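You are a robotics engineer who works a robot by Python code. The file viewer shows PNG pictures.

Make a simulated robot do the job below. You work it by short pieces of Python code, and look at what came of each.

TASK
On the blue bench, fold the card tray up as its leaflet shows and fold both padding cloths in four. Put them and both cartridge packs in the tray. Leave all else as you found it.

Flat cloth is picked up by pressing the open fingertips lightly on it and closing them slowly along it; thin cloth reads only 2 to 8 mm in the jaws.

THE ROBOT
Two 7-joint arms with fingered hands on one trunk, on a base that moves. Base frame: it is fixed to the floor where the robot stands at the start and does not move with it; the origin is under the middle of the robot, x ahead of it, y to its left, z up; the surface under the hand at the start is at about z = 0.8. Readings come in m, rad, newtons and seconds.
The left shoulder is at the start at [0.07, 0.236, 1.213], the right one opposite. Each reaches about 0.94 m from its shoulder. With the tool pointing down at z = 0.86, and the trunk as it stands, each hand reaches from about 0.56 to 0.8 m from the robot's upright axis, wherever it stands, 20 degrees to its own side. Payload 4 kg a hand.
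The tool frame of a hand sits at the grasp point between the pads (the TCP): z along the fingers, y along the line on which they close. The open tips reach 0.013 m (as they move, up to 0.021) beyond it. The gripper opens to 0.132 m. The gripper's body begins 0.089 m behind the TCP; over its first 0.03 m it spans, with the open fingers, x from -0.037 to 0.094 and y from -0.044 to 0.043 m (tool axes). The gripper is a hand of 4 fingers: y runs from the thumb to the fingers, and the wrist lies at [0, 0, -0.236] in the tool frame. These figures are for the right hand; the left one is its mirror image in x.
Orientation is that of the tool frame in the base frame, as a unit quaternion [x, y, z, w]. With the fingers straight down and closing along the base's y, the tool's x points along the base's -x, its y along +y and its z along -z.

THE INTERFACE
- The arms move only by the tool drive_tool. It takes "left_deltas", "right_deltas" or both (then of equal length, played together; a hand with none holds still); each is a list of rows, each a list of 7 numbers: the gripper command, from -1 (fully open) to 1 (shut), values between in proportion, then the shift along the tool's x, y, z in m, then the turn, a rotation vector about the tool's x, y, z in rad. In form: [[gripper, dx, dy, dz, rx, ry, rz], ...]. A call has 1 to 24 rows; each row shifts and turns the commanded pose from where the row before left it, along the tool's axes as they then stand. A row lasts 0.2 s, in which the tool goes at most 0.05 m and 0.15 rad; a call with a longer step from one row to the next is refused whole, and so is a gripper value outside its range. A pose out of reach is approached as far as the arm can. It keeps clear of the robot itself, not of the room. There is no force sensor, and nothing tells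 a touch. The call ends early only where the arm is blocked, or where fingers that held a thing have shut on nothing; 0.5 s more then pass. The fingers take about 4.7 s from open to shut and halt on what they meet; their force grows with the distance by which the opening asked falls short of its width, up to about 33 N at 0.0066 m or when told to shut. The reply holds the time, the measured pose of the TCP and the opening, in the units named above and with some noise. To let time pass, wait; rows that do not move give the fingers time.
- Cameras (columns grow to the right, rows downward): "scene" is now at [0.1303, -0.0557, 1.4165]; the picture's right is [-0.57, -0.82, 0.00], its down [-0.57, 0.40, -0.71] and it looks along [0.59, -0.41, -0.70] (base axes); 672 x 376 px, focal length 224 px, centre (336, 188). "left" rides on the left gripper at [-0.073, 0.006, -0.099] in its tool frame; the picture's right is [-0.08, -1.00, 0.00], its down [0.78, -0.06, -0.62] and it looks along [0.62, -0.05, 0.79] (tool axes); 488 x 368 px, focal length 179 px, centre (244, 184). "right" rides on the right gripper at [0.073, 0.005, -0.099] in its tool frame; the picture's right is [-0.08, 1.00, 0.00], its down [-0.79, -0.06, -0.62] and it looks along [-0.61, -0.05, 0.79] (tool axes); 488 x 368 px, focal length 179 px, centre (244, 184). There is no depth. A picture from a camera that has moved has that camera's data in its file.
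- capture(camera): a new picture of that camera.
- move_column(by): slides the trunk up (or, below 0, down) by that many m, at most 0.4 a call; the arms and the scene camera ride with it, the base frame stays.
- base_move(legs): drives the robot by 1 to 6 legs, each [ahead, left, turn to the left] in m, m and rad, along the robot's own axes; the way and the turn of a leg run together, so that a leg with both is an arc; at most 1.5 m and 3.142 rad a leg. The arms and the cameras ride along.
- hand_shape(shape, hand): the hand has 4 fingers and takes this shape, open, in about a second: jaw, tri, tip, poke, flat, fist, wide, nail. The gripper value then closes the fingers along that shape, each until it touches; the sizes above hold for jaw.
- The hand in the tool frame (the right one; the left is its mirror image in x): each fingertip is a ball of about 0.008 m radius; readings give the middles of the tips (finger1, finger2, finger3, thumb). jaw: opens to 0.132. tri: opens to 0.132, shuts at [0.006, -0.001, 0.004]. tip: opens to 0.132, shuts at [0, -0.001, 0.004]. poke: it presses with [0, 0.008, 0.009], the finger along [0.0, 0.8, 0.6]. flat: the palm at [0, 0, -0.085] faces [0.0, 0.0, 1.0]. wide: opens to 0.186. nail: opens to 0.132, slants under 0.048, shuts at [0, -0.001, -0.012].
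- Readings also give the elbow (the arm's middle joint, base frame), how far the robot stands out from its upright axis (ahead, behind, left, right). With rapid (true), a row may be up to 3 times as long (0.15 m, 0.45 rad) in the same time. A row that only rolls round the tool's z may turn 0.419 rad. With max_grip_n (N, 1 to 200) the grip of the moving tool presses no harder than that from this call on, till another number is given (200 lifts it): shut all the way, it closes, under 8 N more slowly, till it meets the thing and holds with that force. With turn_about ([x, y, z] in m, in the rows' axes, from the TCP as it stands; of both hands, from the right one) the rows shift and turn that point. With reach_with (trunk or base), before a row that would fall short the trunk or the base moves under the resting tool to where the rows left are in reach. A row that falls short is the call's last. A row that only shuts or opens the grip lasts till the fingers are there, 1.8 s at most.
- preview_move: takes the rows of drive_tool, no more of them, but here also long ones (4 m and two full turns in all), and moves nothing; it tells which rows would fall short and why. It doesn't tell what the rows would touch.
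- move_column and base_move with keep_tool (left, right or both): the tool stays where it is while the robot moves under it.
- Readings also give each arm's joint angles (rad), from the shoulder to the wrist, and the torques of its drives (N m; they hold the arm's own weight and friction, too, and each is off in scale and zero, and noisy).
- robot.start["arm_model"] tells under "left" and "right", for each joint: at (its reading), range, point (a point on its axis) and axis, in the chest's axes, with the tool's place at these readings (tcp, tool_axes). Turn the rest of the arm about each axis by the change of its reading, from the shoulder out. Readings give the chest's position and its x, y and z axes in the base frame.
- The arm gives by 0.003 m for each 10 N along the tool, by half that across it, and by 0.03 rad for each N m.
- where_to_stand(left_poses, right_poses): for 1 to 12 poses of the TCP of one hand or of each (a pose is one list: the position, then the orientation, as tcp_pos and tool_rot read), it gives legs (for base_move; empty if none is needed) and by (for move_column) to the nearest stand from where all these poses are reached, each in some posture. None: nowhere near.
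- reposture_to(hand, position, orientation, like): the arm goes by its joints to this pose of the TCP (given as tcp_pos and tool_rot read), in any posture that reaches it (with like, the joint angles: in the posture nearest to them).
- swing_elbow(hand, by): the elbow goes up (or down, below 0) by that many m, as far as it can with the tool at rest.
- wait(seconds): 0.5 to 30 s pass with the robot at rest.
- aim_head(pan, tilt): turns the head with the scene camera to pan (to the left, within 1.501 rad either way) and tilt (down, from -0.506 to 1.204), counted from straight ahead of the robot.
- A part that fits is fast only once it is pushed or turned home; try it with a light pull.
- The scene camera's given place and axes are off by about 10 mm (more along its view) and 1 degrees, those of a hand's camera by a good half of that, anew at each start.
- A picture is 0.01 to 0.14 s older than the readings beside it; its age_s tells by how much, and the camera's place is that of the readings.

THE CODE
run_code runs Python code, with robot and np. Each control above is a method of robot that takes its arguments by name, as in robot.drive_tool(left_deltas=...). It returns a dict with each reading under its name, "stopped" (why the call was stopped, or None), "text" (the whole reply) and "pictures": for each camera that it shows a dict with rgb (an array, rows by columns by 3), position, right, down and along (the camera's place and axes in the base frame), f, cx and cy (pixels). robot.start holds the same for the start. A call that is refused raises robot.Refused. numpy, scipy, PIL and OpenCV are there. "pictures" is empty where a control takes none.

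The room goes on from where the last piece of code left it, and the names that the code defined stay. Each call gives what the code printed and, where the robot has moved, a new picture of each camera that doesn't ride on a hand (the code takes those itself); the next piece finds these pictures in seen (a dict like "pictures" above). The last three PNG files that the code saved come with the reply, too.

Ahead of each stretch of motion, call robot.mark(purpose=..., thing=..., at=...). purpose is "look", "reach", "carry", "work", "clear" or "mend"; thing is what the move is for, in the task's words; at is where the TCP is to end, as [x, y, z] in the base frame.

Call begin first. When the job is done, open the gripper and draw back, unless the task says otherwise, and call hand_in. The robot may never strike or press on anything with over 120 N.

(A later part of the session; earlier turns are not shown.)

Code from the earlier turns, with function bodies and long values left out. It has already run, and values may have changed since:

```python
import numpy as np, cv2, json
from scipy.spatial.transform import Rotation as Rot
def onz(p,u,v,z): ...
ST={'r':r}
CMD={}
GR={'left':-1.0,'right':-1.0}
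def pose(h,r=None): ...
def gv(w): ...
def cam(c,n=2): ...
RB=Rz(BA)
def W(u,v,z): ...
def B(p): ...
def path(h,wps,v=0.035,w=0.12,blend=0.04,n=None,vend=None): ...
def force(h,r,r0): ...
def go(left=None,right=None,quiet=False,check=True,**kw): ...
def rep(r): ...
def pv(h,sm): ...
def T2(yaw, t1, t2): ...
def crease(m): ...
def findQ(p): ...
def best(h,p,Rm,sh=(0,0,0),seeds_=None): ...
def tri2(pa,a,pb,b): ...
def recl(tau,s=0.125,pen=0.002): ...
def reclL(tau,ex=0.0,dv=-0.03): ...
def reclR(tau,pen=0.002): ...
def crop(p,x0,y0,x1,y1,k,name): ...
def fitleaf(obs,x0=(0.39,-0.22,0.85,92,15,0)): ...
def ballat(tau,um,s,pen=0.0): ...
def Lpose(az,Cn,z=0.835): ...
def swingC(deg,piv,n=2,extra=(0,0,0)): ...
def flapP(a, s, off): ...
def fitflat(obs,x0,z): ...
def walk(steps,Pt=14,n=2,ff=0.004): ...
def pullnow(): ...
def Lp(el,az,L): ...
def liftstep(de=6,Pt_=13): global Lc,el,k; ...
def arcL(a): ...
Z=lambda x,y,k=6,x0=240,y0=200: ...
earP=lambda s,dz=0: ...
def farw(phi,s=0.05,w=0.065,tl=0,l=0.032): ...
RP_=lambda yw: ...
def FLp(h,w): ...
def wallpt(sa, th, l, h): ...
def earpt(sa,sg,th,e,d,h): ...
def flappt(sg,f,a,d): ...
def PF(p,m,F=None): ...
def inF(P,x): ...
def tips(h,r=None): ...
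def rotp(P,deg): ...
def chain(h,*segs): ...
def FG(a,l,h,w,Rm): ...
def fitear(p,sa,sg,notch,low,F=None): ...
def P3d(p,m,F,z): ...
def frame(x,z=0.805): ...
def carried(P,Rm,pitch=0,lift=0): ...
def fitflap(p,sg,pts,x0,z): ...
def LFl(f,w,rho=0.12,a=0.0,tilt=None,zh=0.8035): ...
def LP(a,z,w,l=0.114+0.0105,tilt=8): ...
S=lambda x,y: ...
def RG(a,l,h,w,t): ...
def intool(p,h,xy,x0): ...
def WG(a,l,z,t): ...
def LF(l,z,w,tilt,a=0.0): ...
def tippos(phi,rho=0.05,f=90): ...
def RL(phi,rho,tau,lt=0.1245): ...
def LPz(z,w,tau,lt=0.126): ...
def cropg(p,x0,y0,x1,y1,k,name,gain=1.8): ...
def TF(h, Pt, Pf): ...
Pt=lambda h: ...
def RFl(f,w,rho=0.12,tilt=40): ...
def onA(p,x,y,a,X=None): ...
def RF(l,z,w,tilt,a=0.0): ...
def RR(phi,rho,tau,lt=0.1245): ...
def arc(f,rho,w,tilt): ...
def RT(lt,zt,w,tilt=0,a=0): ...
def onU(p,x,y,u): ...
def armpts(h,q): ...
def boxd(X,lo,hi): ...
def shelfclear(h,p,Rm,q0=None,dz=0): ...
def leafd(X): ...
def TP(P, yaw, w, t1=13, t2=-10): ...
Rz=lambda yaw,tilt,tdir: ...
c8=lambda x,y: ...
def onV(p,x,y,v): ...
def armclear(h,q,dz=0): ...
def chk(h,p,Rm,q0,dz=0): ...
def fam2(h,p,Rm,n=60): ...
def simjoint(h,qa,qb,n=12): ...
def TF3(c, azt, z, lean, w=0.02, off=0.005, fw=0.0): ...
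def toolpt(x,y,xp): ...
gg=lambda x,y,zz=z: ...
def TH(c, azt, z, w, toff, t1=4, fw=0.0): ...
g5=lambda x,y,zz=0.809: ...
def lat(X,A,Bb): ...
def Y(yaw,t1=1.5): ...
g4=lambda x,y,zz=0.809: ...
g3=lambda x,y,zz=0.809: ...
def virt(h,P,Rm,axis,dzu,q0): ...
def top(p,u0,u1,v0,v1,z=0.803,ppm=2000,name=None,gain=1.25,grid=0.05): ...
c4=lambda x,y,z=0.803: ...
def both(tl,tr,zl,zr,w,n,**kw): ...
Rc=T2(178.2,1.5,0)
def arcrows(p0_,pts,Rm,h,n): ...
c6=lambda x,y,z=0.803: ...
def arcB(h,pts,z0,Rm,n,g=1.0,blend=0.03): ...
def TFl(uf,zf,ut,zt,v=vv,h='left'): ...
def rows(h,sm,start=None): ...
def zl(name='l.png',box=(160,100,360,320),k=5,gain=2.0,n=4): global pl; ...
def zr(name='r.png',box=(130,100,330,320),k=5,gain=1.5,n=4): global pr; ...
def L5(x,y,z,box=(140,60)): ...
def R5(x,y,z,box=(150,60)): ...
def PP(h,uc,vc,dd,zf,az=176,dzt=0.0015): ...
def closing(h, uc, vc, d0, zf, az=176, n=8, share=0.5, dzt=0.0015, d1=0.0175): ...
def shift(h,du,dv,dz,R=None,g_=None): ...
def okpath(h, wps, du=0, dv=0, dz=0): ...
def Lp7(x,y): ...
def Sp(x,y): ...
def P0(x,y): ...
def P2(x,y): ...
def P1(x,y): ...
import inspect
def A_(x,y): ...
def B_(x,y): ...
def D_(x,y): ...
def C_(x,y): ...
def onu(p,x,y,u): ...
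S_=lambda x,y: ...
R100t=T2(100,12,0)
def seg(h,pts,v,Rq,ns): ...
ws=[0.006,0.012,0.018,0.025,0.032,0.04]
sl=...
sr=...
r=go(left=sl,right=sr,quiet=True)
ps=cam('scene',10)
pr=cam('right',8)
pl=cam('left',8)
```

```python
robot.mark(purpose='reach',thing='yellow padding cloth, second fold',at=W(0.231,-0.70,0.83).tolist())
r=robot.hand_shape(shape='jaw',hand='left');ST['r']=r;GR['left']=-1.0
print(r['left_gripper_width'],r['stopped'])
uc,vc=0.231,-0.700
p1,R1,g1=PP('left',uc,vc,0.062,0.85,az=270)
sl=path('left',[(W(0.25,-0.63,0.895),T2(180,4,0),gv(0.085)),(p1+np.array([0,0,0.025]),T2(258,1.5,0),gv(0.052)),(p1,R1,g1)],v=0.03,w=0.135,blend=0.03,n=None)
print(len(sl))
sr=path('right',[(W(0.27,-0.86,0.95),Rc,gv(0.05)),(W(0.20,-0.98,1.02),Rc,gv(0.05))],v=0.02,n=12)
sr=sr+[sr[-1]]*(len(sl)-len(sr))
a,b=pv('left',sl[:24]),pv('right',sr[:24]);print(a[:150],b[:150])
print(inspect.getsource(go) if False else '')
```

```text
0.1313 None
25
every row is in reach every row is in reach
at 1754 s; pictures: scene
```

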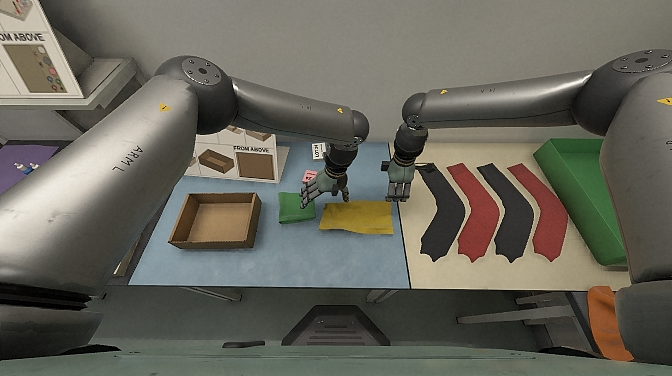

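```python
sl=path('left',[(W(0.25,-0.63,0.895),T2(180,4,0),gv(0.085)),(p1+np.array([0,0,0.025]),T2(258,1.5,0),gv(0.052)),(p1,R1,g1)],v=0.03,w=0.135,blend=0.03,n=24)
sr=sr[:24]
mx=max((Rot.from_matrix(b[1])*Rot.from_matrix(a[1]).inv()).magnitude() for a,b in zip(sl,sl[1:]));print(mx)
assert mx<0.149
r=go(left=sl,right=sr,quiet=True);rep(r);rl1=r
print([np.round(B(t),4) for t in tips('left')])
zl('l.png',box=(100,60,400,320),k=4,gain=1.4,n=4)
top(pl,0.12,0.36,-0.86,-0.52,z=0.808,ppm=3000,name='s.png');
```

```text
0.13188106645169256
l at [ 0.2304 -0.7015  0.8528] err [-0.6 -0.9 -1. ] F [-0.7 -0.8 -5.2] tip 72.8 | r at [ 0.2003 -0.9804  1.0208] err [ 0.3 -0.4  0.8] F [-0.7 -0.9  1.2] tip 5.4 |  None
[array([ 0.2071, -0.732 ,  0.8492]), array([ 0.2298, -0.7323,  0.8481]), array([ 0.253 , -0.7322,  0.8483]), array([ 0.2309, -0.6707,  0.8483])]
at 1759 s; pictures: scene, l.png, s.png
```

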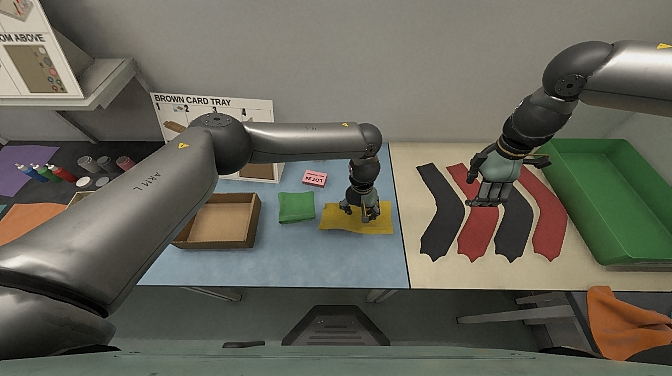

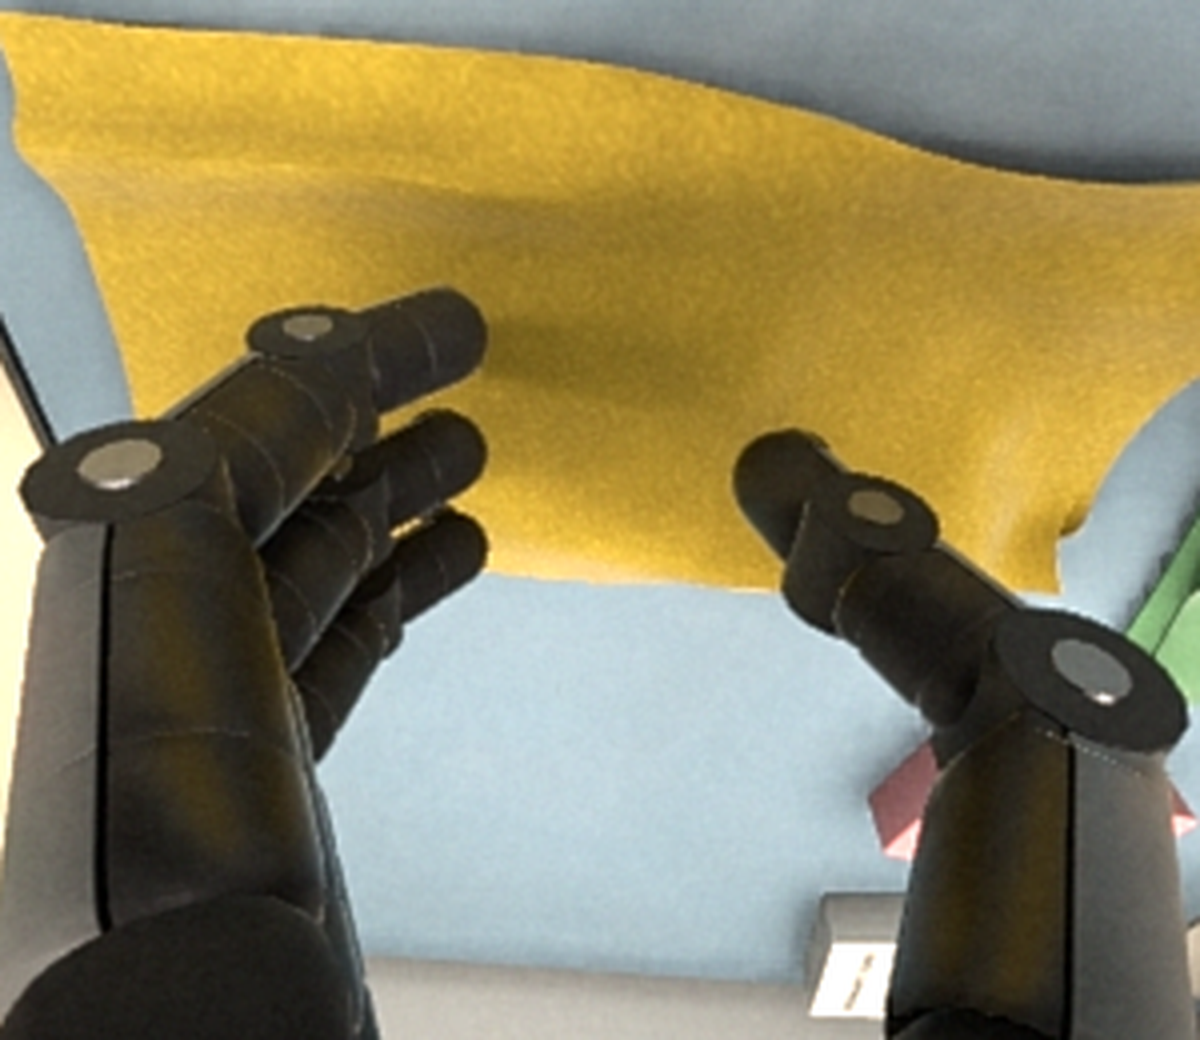

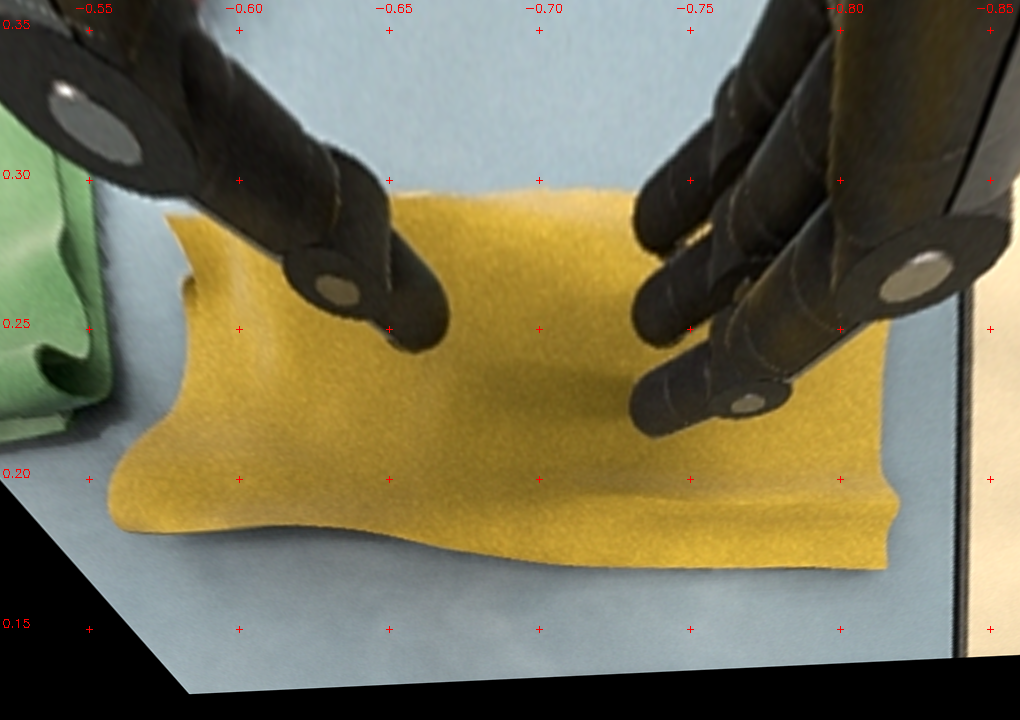

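```python
uc,vc=0.232,-0.702
sl=[PP('left',uc,vc,0.062,z,az=270) for z in (0.84,0.829,0.821,0.817,0.815)]
r=go(left=sl,quiet=True)
def frep(r,h='left',r0=None):
    r0=r0 or rl1
    print(h,'F',np.round(force(h,r,r0),1),'err',np.round(RB.T@(pose(h,r)[0]-CMD[h][0])*1000,1),'tips z',[round(float(t[2]),4) for t in tips(h,r)],'loc dz',np.round((np.array(r[h+'_fingertips'])-np.array(r0[h+'_fingertips']))[:,2]*1000,1),'w',r[h+'_gripper_width'])
frep(r)
```

```text
left F [0.6 0.7 1. ] err [-0.4  0.3 -1.1] tips z [0.814, 0.8139, 0.8132, 0.814] loc dz [ 0.  -1.   0.  -0.7] w 0.0455
at 1761 s; pictures: scene
```

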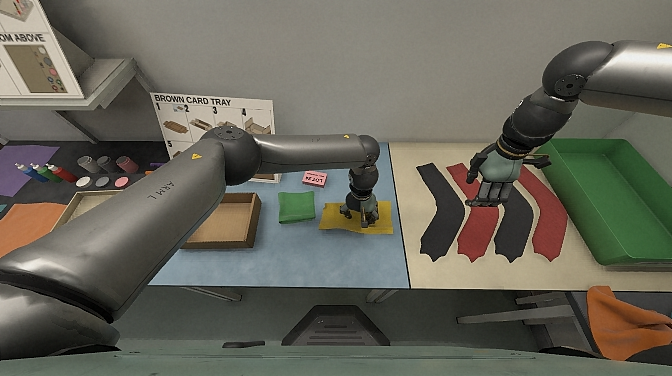

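```python
r=go(left=[PP('left',uc,vc,0.062,z,az=270) for z in (0.8137,0.8128)],quiet=True);frep(r)
```

```text
left F [0.6 0.6 2.3] err [-0.1  0.1  0.3] tips z [0.8132, 0.8131, 0.8124, 0.8132] loc dz [ 0.  -1.   0.  -0.7] w 0.0455
at 1761 s; pictures: scene
```

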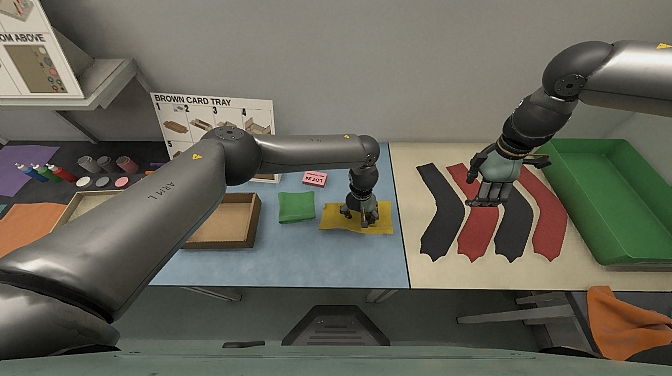

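```python
robot.mark(purpose='work',thing='yellow padding cloth, second fold',at=W(uc,vc,0.816).tolist())
zf=0.8112
cl=closing('left',uc,vc,0.062,zf,az=270,n=10)
r=go(left=[PP('left',uc,vc,0.062,zf,az=270)]+cl[:5],quiet=True,max_grip_n=12);frep(r)
zl('l.png',box=(100,60,400,320),k=4,gain=1.4,n=4)
ps=cam('scene',3);crop(ps,300,170,420,260,8,'s.png')
```

```text
left F [ 0.9 -0.7  2.9] err [-0.  -1.   0.5] tips z [0.8123, 0.8128, 0.8132, 0.8142] loc dz [-0.9 -2.6 -2.7 -2.6] w 0.0177
at 1763 s; pictures: scene, l.png, s.png
```

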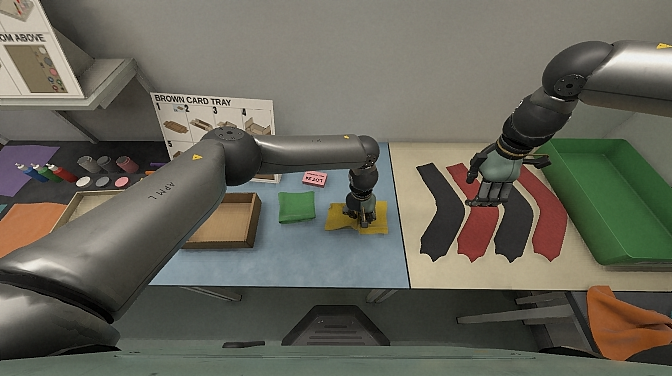

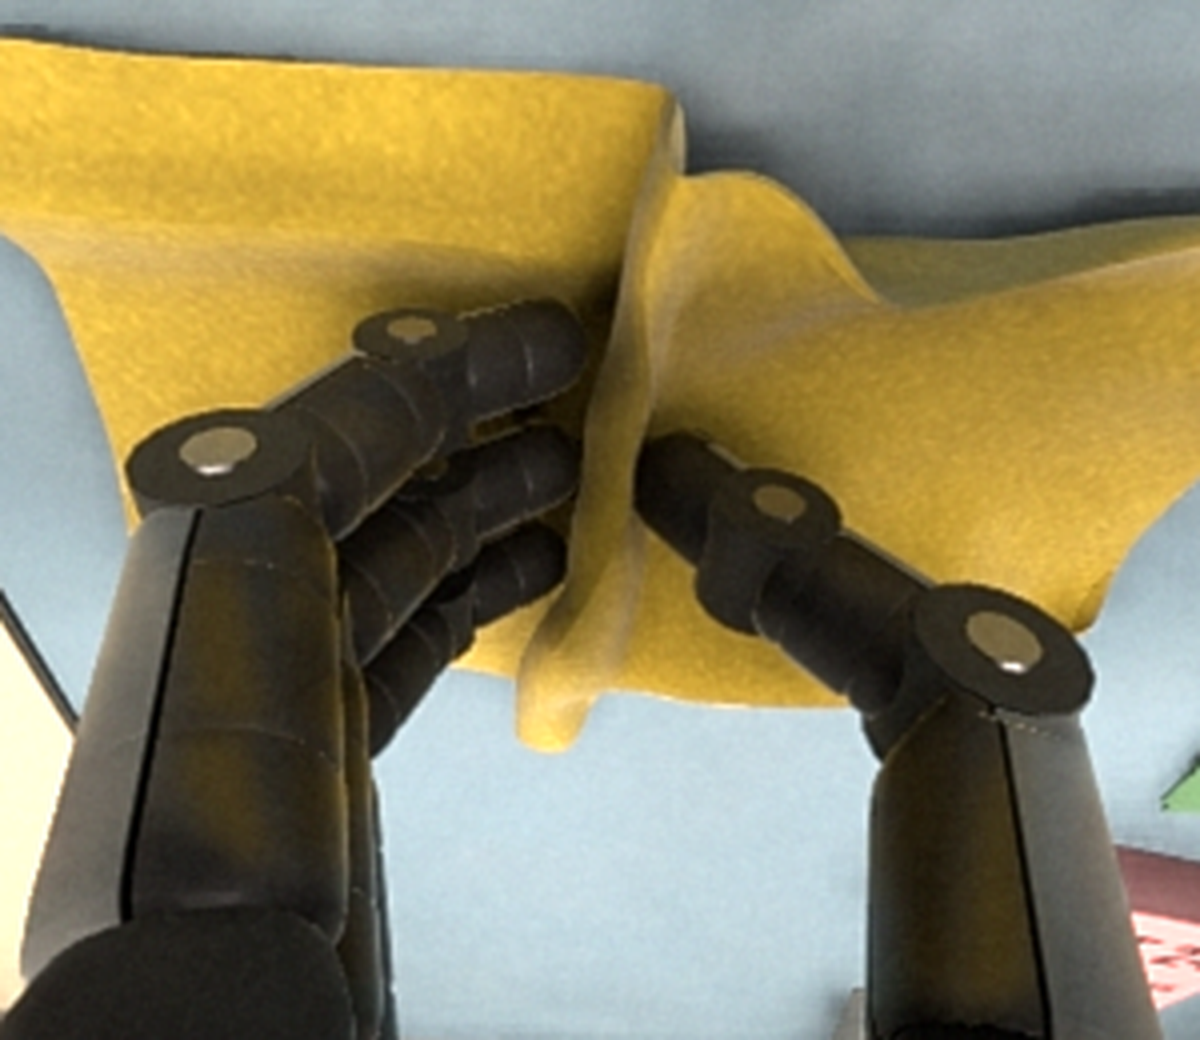

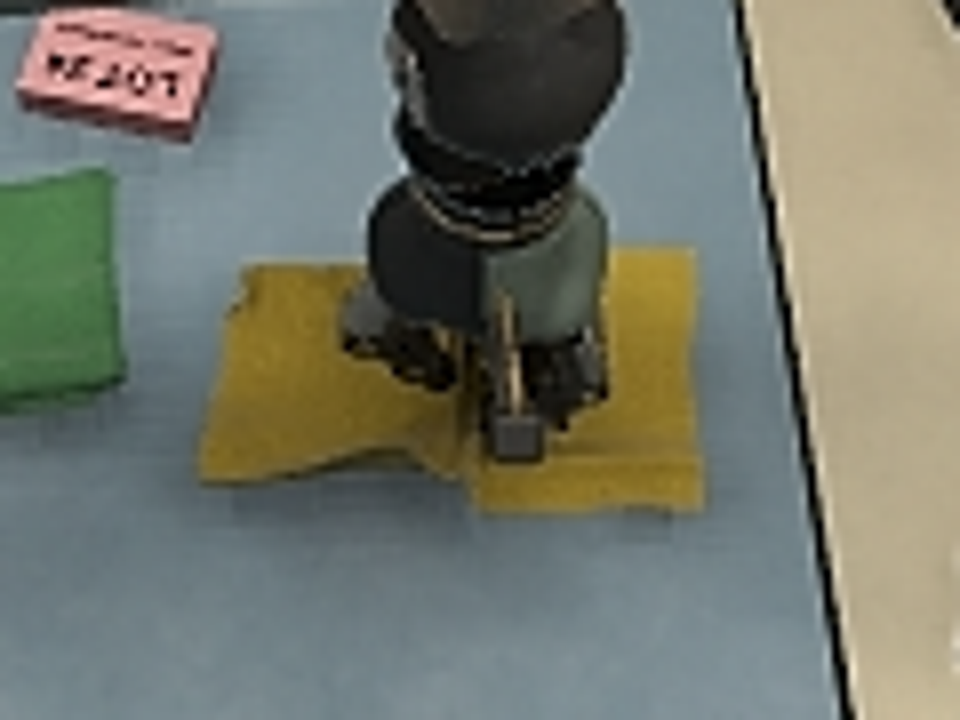

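```python
r=go(left=cl[5:]+[(cl[-1][0],cl[-1][1],1.0)],quiet=True,max_grip_n=12);frep(r)
R270=CMD['left'][1]
sl=path('left',[(W(uc,vc,0.87),R270,1.0),(W(0.20,-0.715,0.925),R270,1.0),(W(0.135,-0.745,0.94),R270,1.0)],v=0.016,blend=0.03)
a=pv('left',sl);print(len(sl),a[:150]);assert a.startswith('every')
r=go(left=sl,quiet=True);frep(r)
zl('l.png',box=(130,20,380,280),k=4,gain=1.4,n=4)
ps=cam('scene',3);crop(ps,300,180,430,300,8,'s.png')
zr('r.png',box=(100,150,400,368),k=4,gain=1.4,n=4)
```

```text
left F [0.4 0.3 5.4] err [ 0.2 -0.4  1.3] tips z [0.8131, 0.8125, 0.8126, 0.8149] loc dz [-1.2 -1.6 -1.5 -2.3] w 0.0086
15 every row is in reach
left F [-0.7  0.1  4. ] err [-0.3  0.4 -0.9] tips z [0.9365, 0.9341, 0.9363, 0.9387] loc dz [-1.8 -0.4 -2.7 -3.2] w 0.0026
at 1769 s; pictures: scene, l.png, s.png, r.png
```

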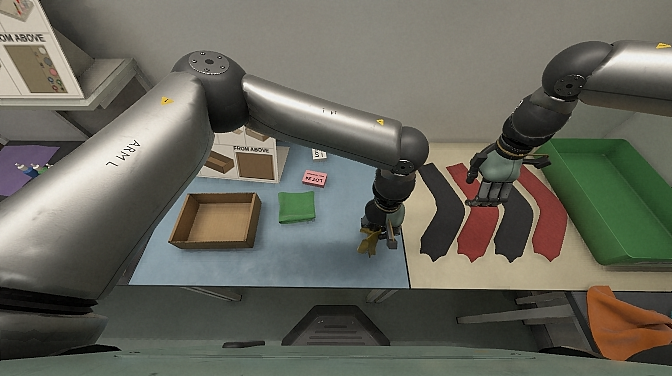

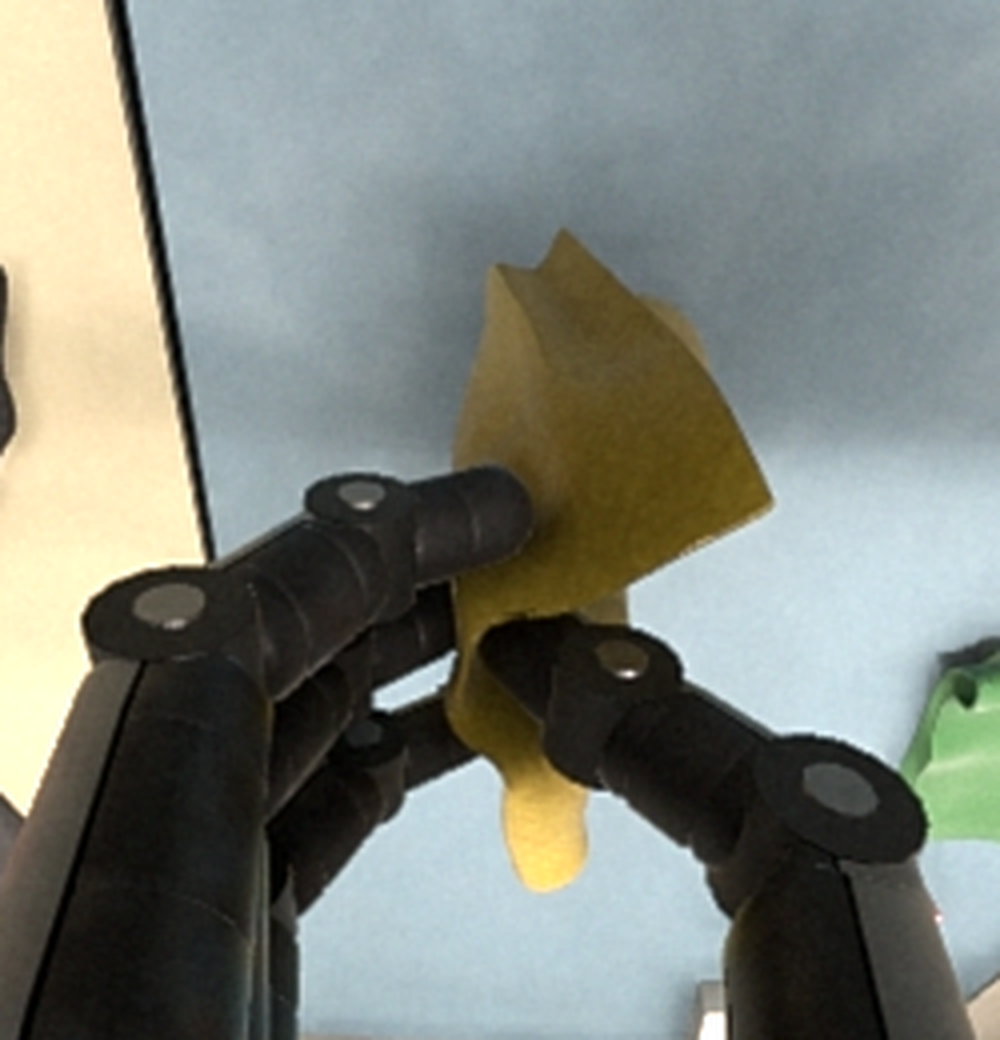

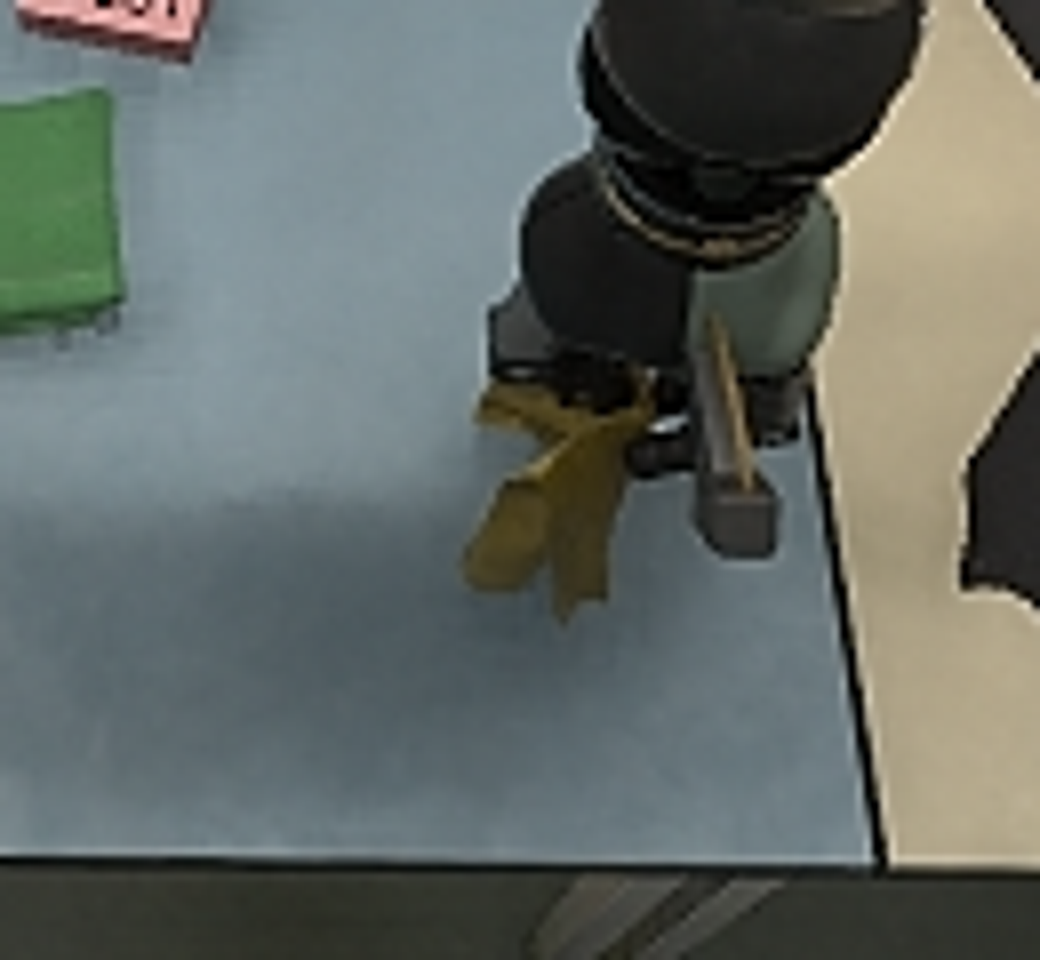

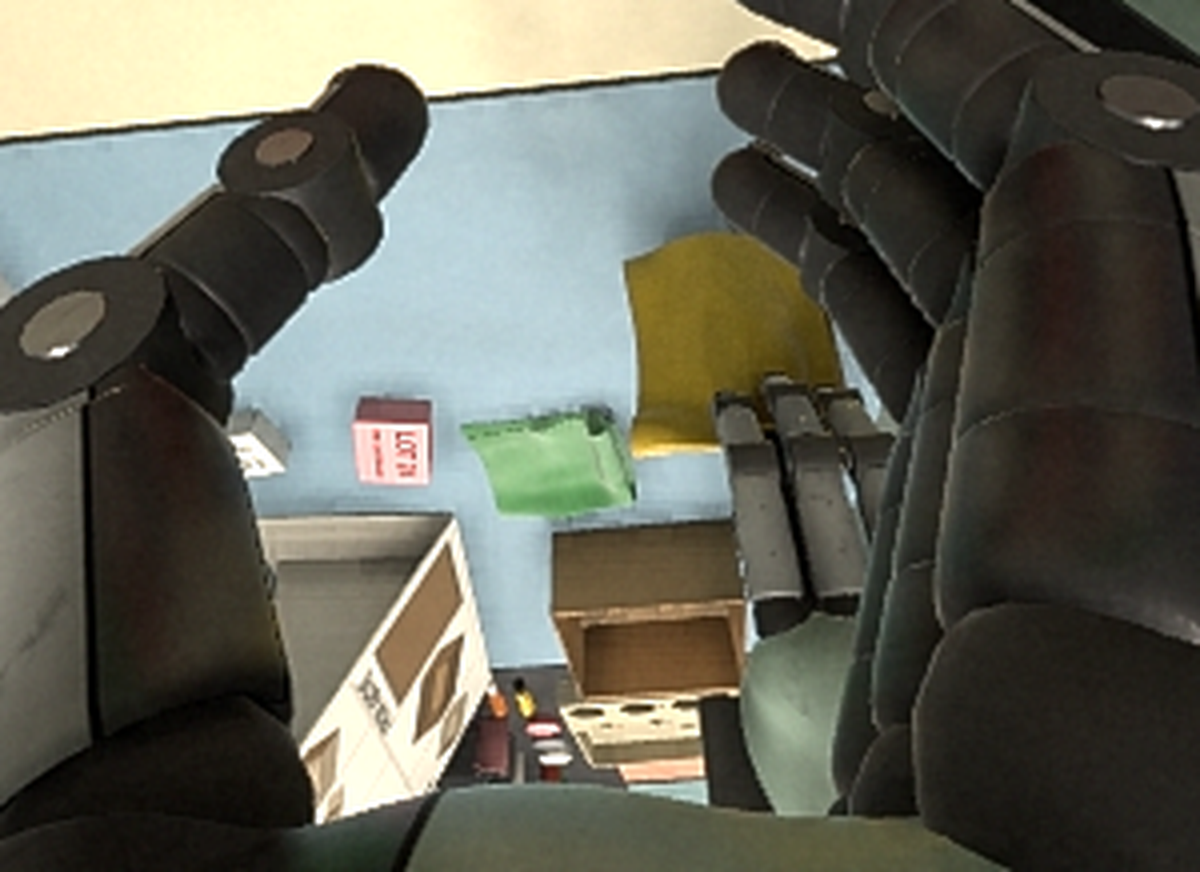

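```python
R90l=T2(90,1.5,0)
sl=path('left',[(W(0.13,-0.755,0.942),T2(180,1.5,0),1.0),(W(0.125,-0.765,0.936),R90l,1.0)],v=0.03,w=0.14,n=24)
mx=max((Rot.from_matrix(b[1])*Rot.from_matrix(a[1]).inv()).magnitude() for a,b in zip(sl,sl[1:]));print(mx)
a=pv('left',sl);print(len(sl),a[:150]);assert a.startswith('every') and mx<0.149
r=go(left=sl,quiet=True);frep(r)
zl('l.png',box=(130,20,380,280),k=4,gain=1.4,n=4)
ps=cam('scene',3);crop(ps,300,180,430,300,8,'s.png')
zr('r.png',box=(200,170,350,300),k=8,gain=1.4,n=4)
```

```text
0.13931896184604176
24 every row is in reach
left F [-2.1 -0.7  4. ] err [-0.6 -0.1 -1.2] tips z [0.931, 0.9284, 0.9321, 0.9337] loc dz [-0.8  1.  -2.8 -2.4] w 0.0005
at 1776 s; pictures: scene, l.png, s.png, r.png
```

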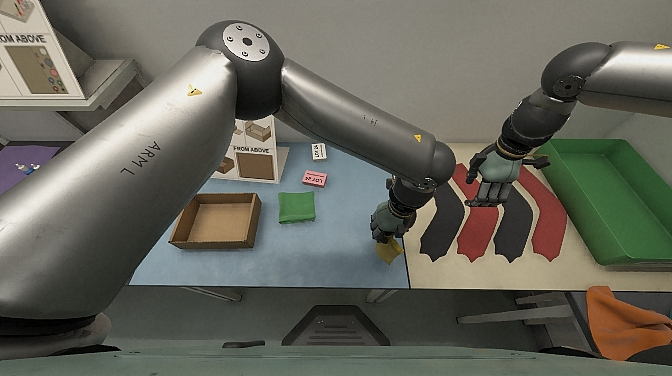

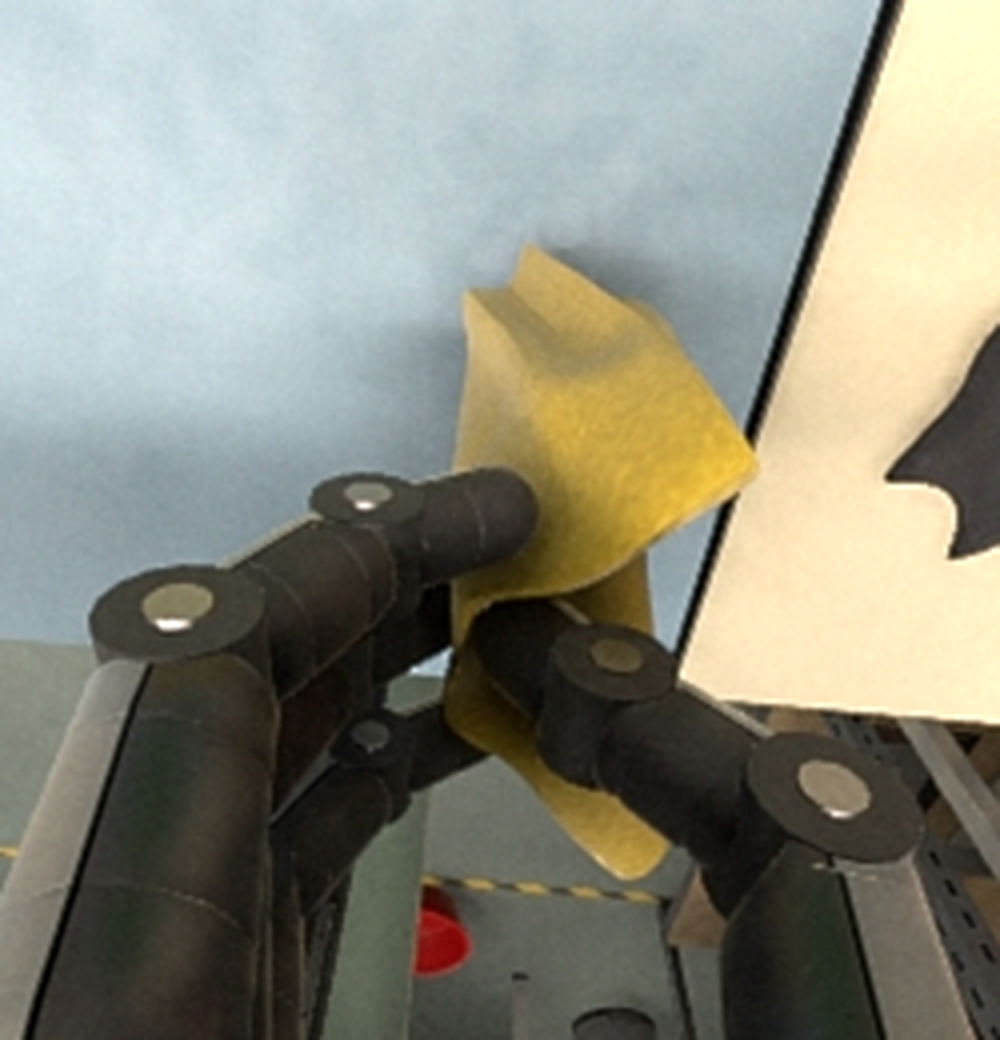

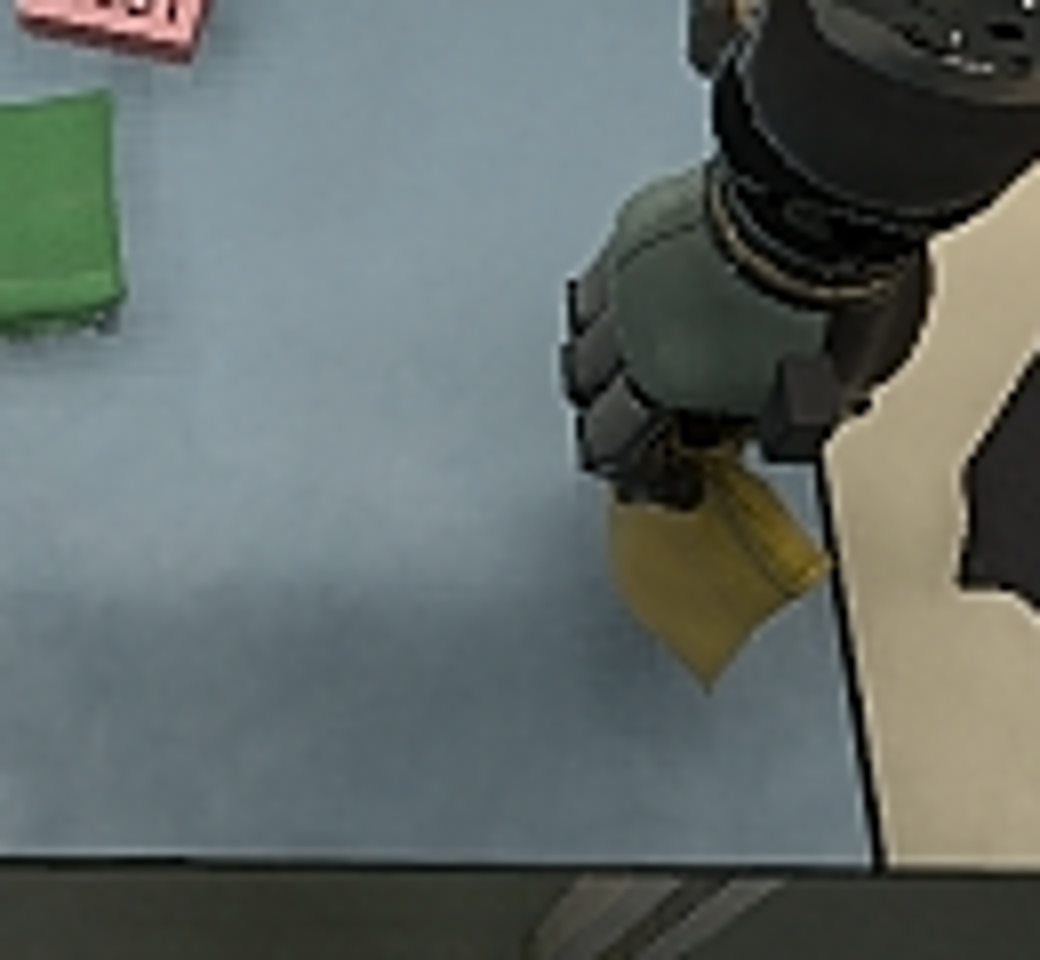

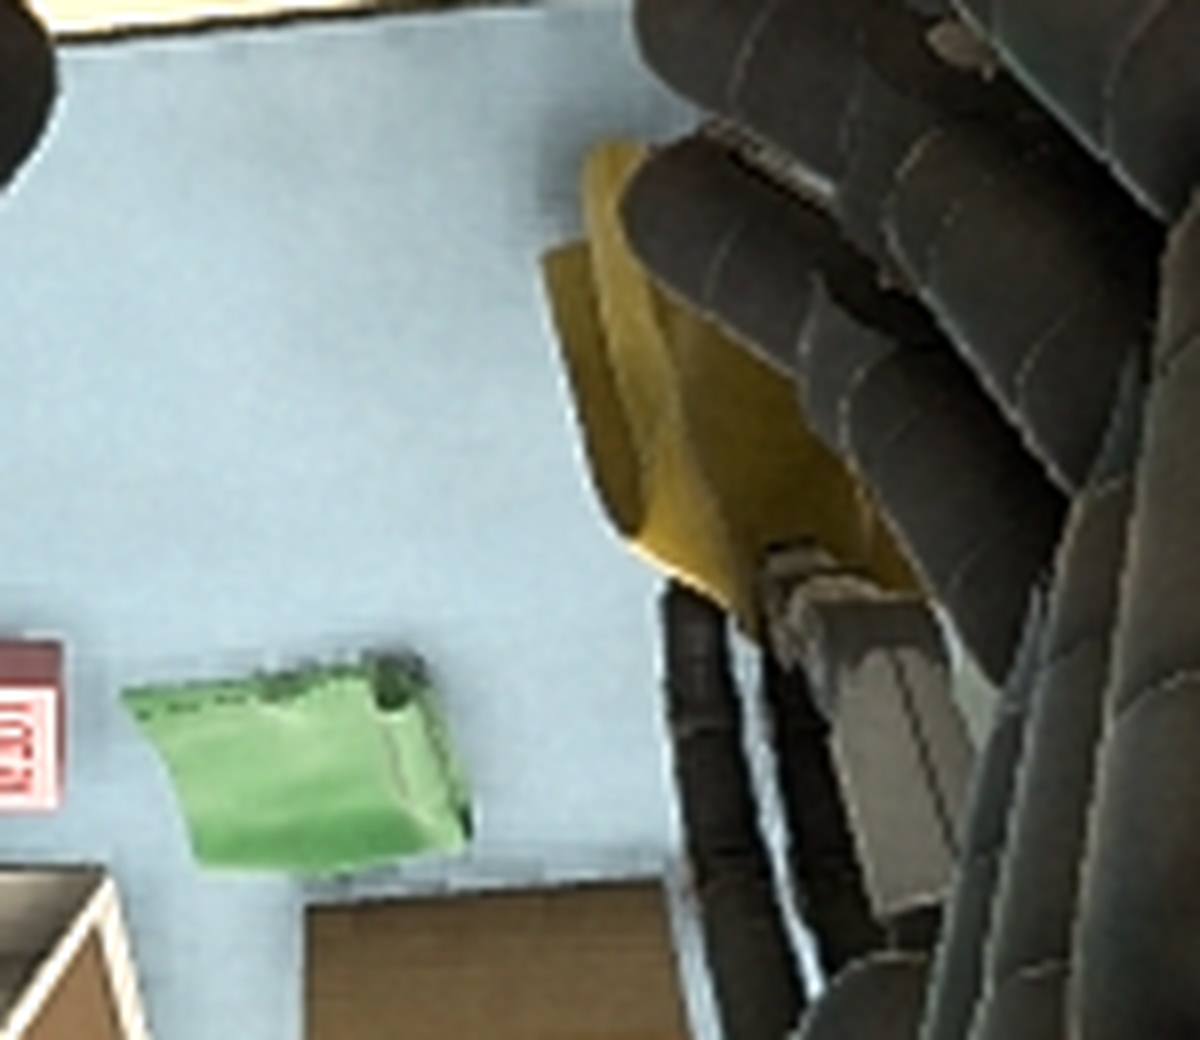

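```python
pts=[(-0.745,0.927),(-0.62,0.902),(-0.595,0.887),(-0.57,0.865),(-0.545,0.843),(-0.528,0.832)]
sl=path('left',[(W(0.125,v,z),R90l,1.0) for v,z in pts],v=0.016,blend=0.015)
a=pv('left',sl);print(len(sl),a[:150]);assert a.startswith('every')
robot.mark(purpose='work',thing='yellow padding cloth, second fold',at=W(0.125,-0.528,0.832).tolist())
r=go(left=sl,quiet=True);frep(r)
zl('l.png',box=(150,40,488,300),k=4,gain=1.4,n=4)
ps=cam('scene',4);crop(ps,270,185,390,295,8,'s.png')
zr('r.png',box=(200,170,350,300),k=8,gain=1.4,n=4)
```

```text
19 every row is in reach
left F [ 0.2 -0.6  6.8] err [-0.6  0.2 -0.7] tips z [0.8275, 0.8249, 0.8287, 0.8302] loc dz [-0.8  1.  -2.8 -2.4] w 0.0005
at 1780 s; pictures: scene, l.png, s.png, r.png
```

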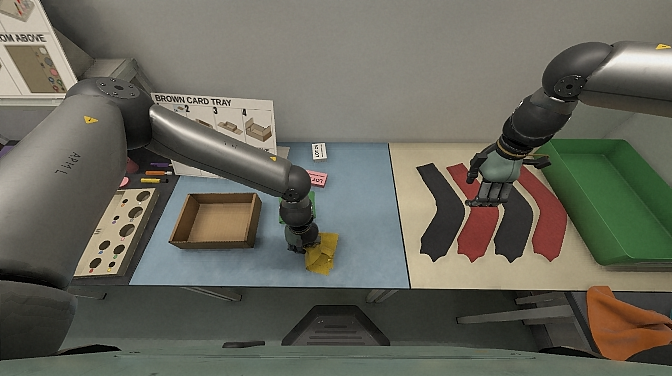

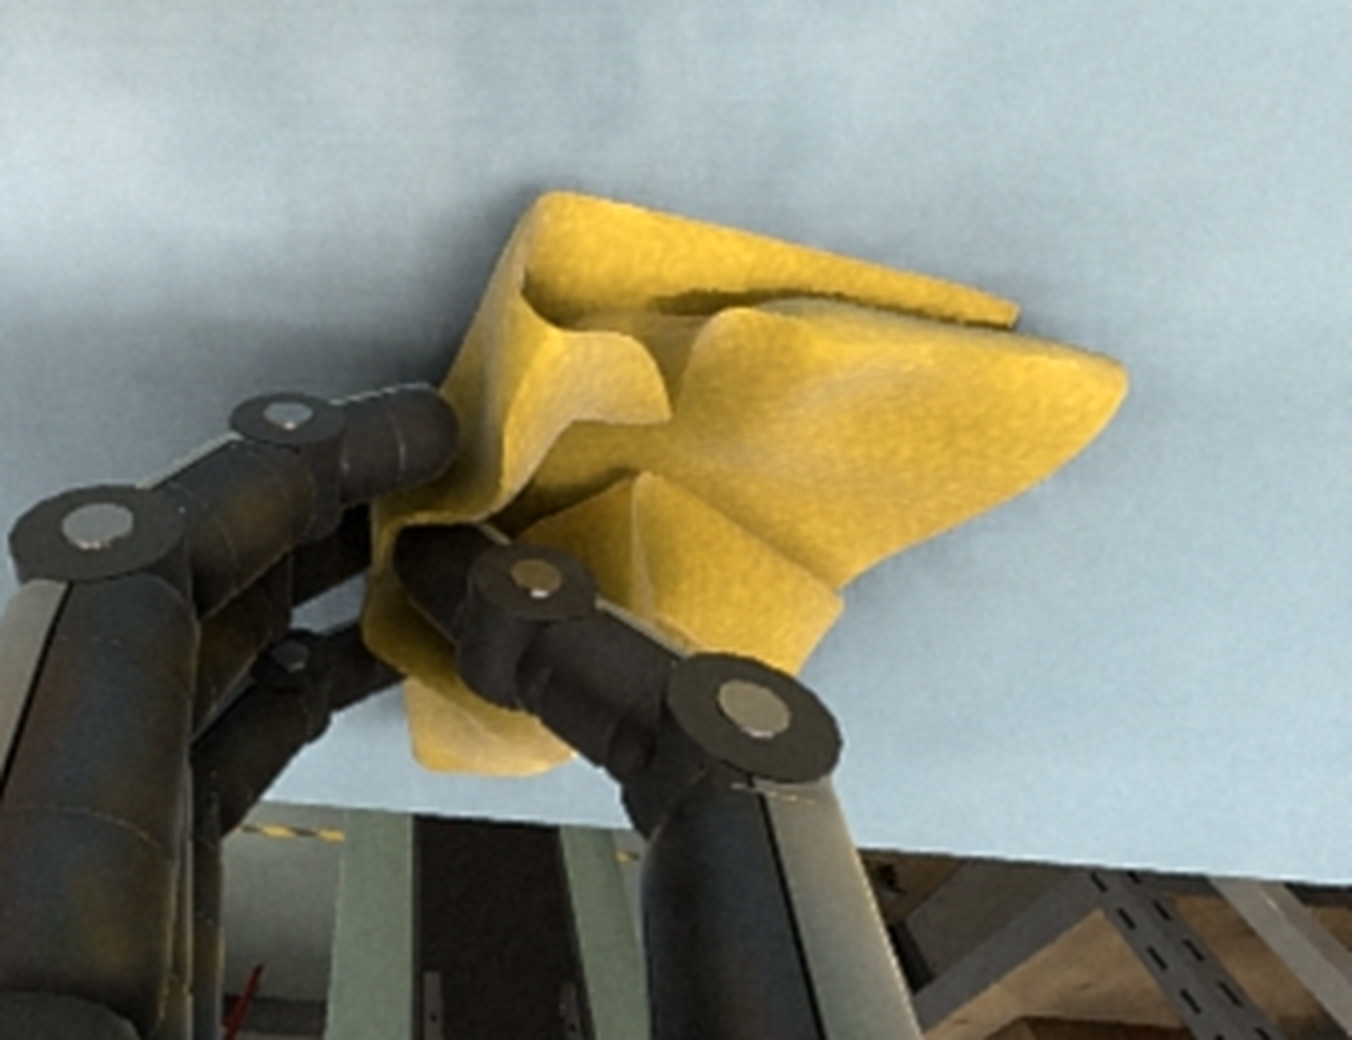

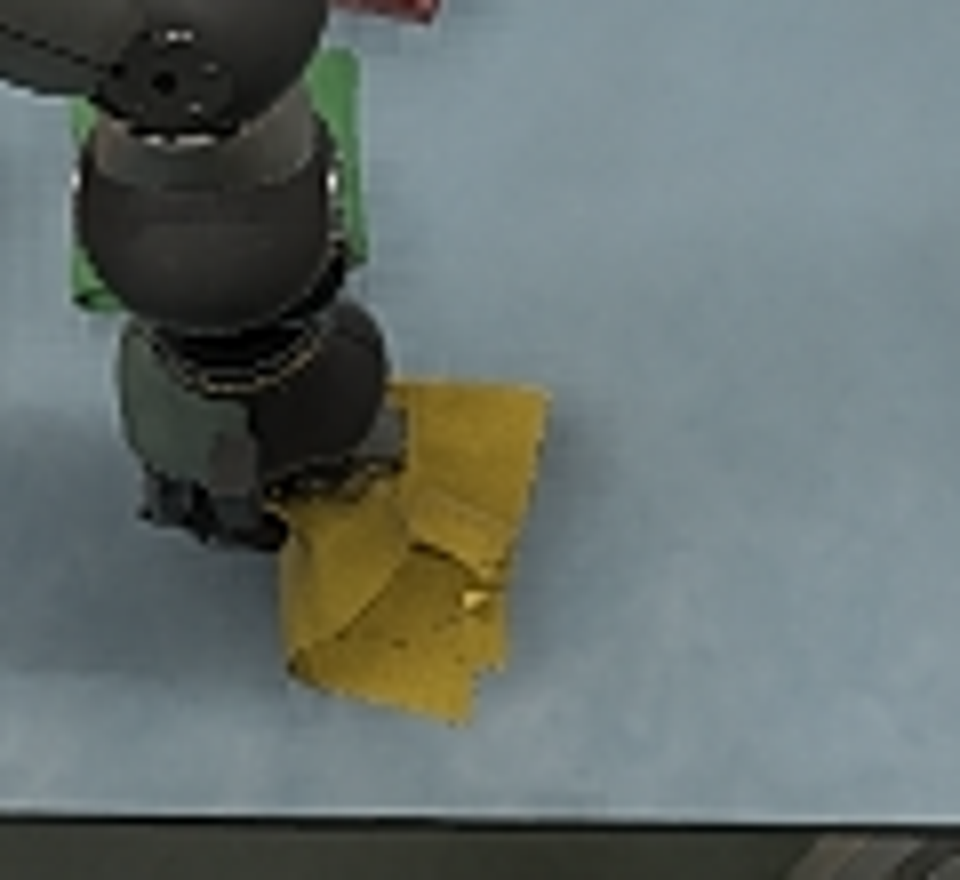

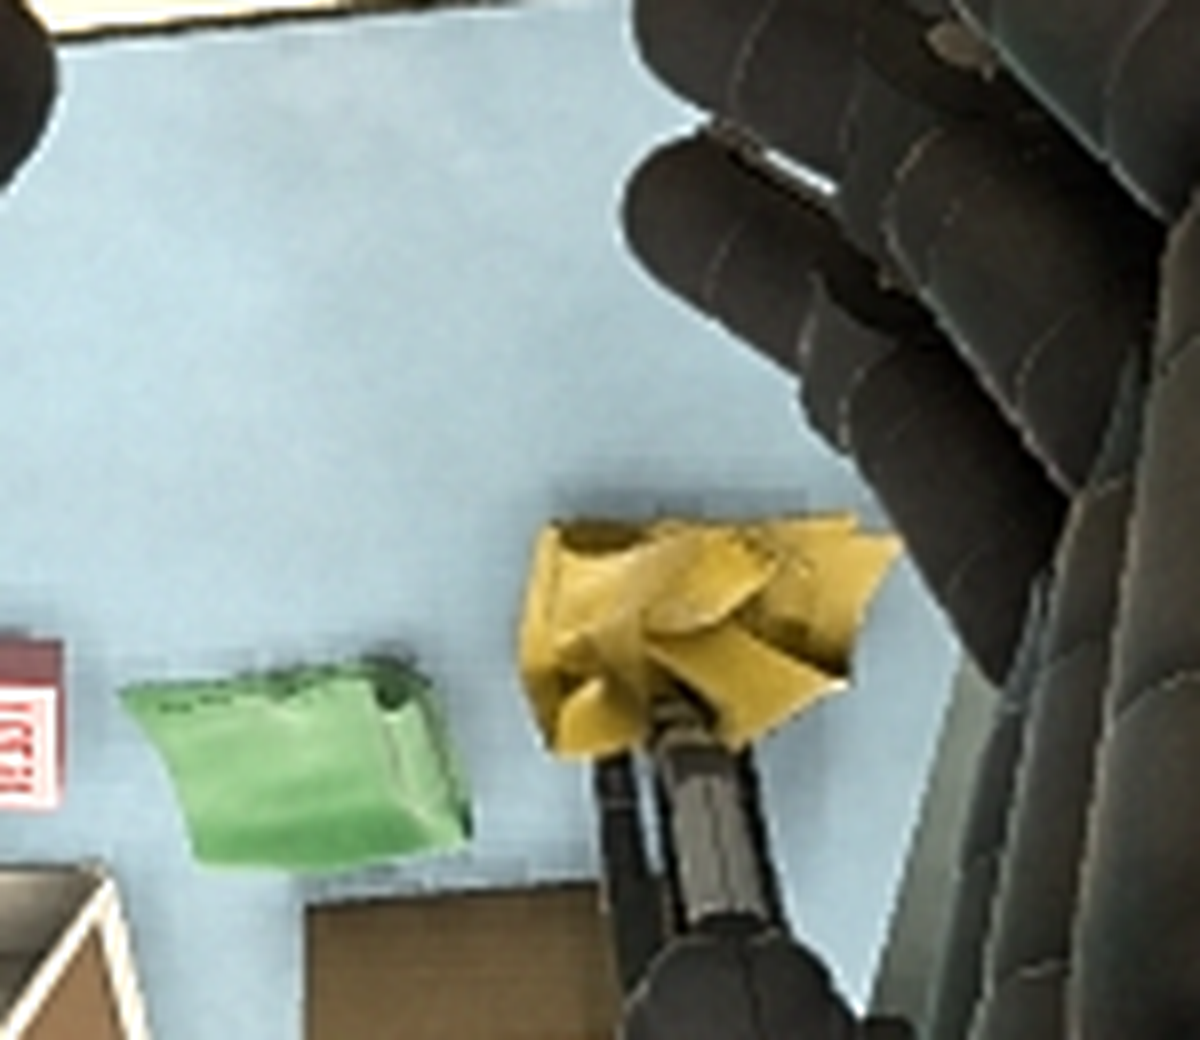

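```python
print(np.round(ST['r']['left_fingertips'],4).tolist())
robot.mark(purpose='mend',thing='yellow padding cloth, straighten the second fold',at=W(0.125,-0.528,0.832).tolist())
p,Rm=CMD['left']
r=go(left=[(p,Rm,1.0)]*2,quiet=True,max_grip_n=3);frep(r)
print(np.round(r['left_fingertips'],4).tolist())
zl('l.png',box=(150,40,488,300),k=4,gain=1.4,n=4)
```

```text
[[-0.0229, 0.002, 0.0039], [0.0008, 0.0133, 0.0068], [0.023, 0.0033, 0.0027], [0.0004, -0.004, 0.001]]
left F [ 0.4 -0.9  4. ] err [-0.5 -0.2 -0.8] tips z [0.8283, 0.8244, 0.8275, 0.829] loc dz [-1.6  1.4 -1.7 -1.4] w 0.0
[[-0.024, 0.0051, 0.0031], [0.0004, 0.0128, 0.0072], [0.0235, 0.0051, 0.0038], [-0.0003, -0.0074, 0.002]]
at 1781 s; pictures: scene, l.png
```

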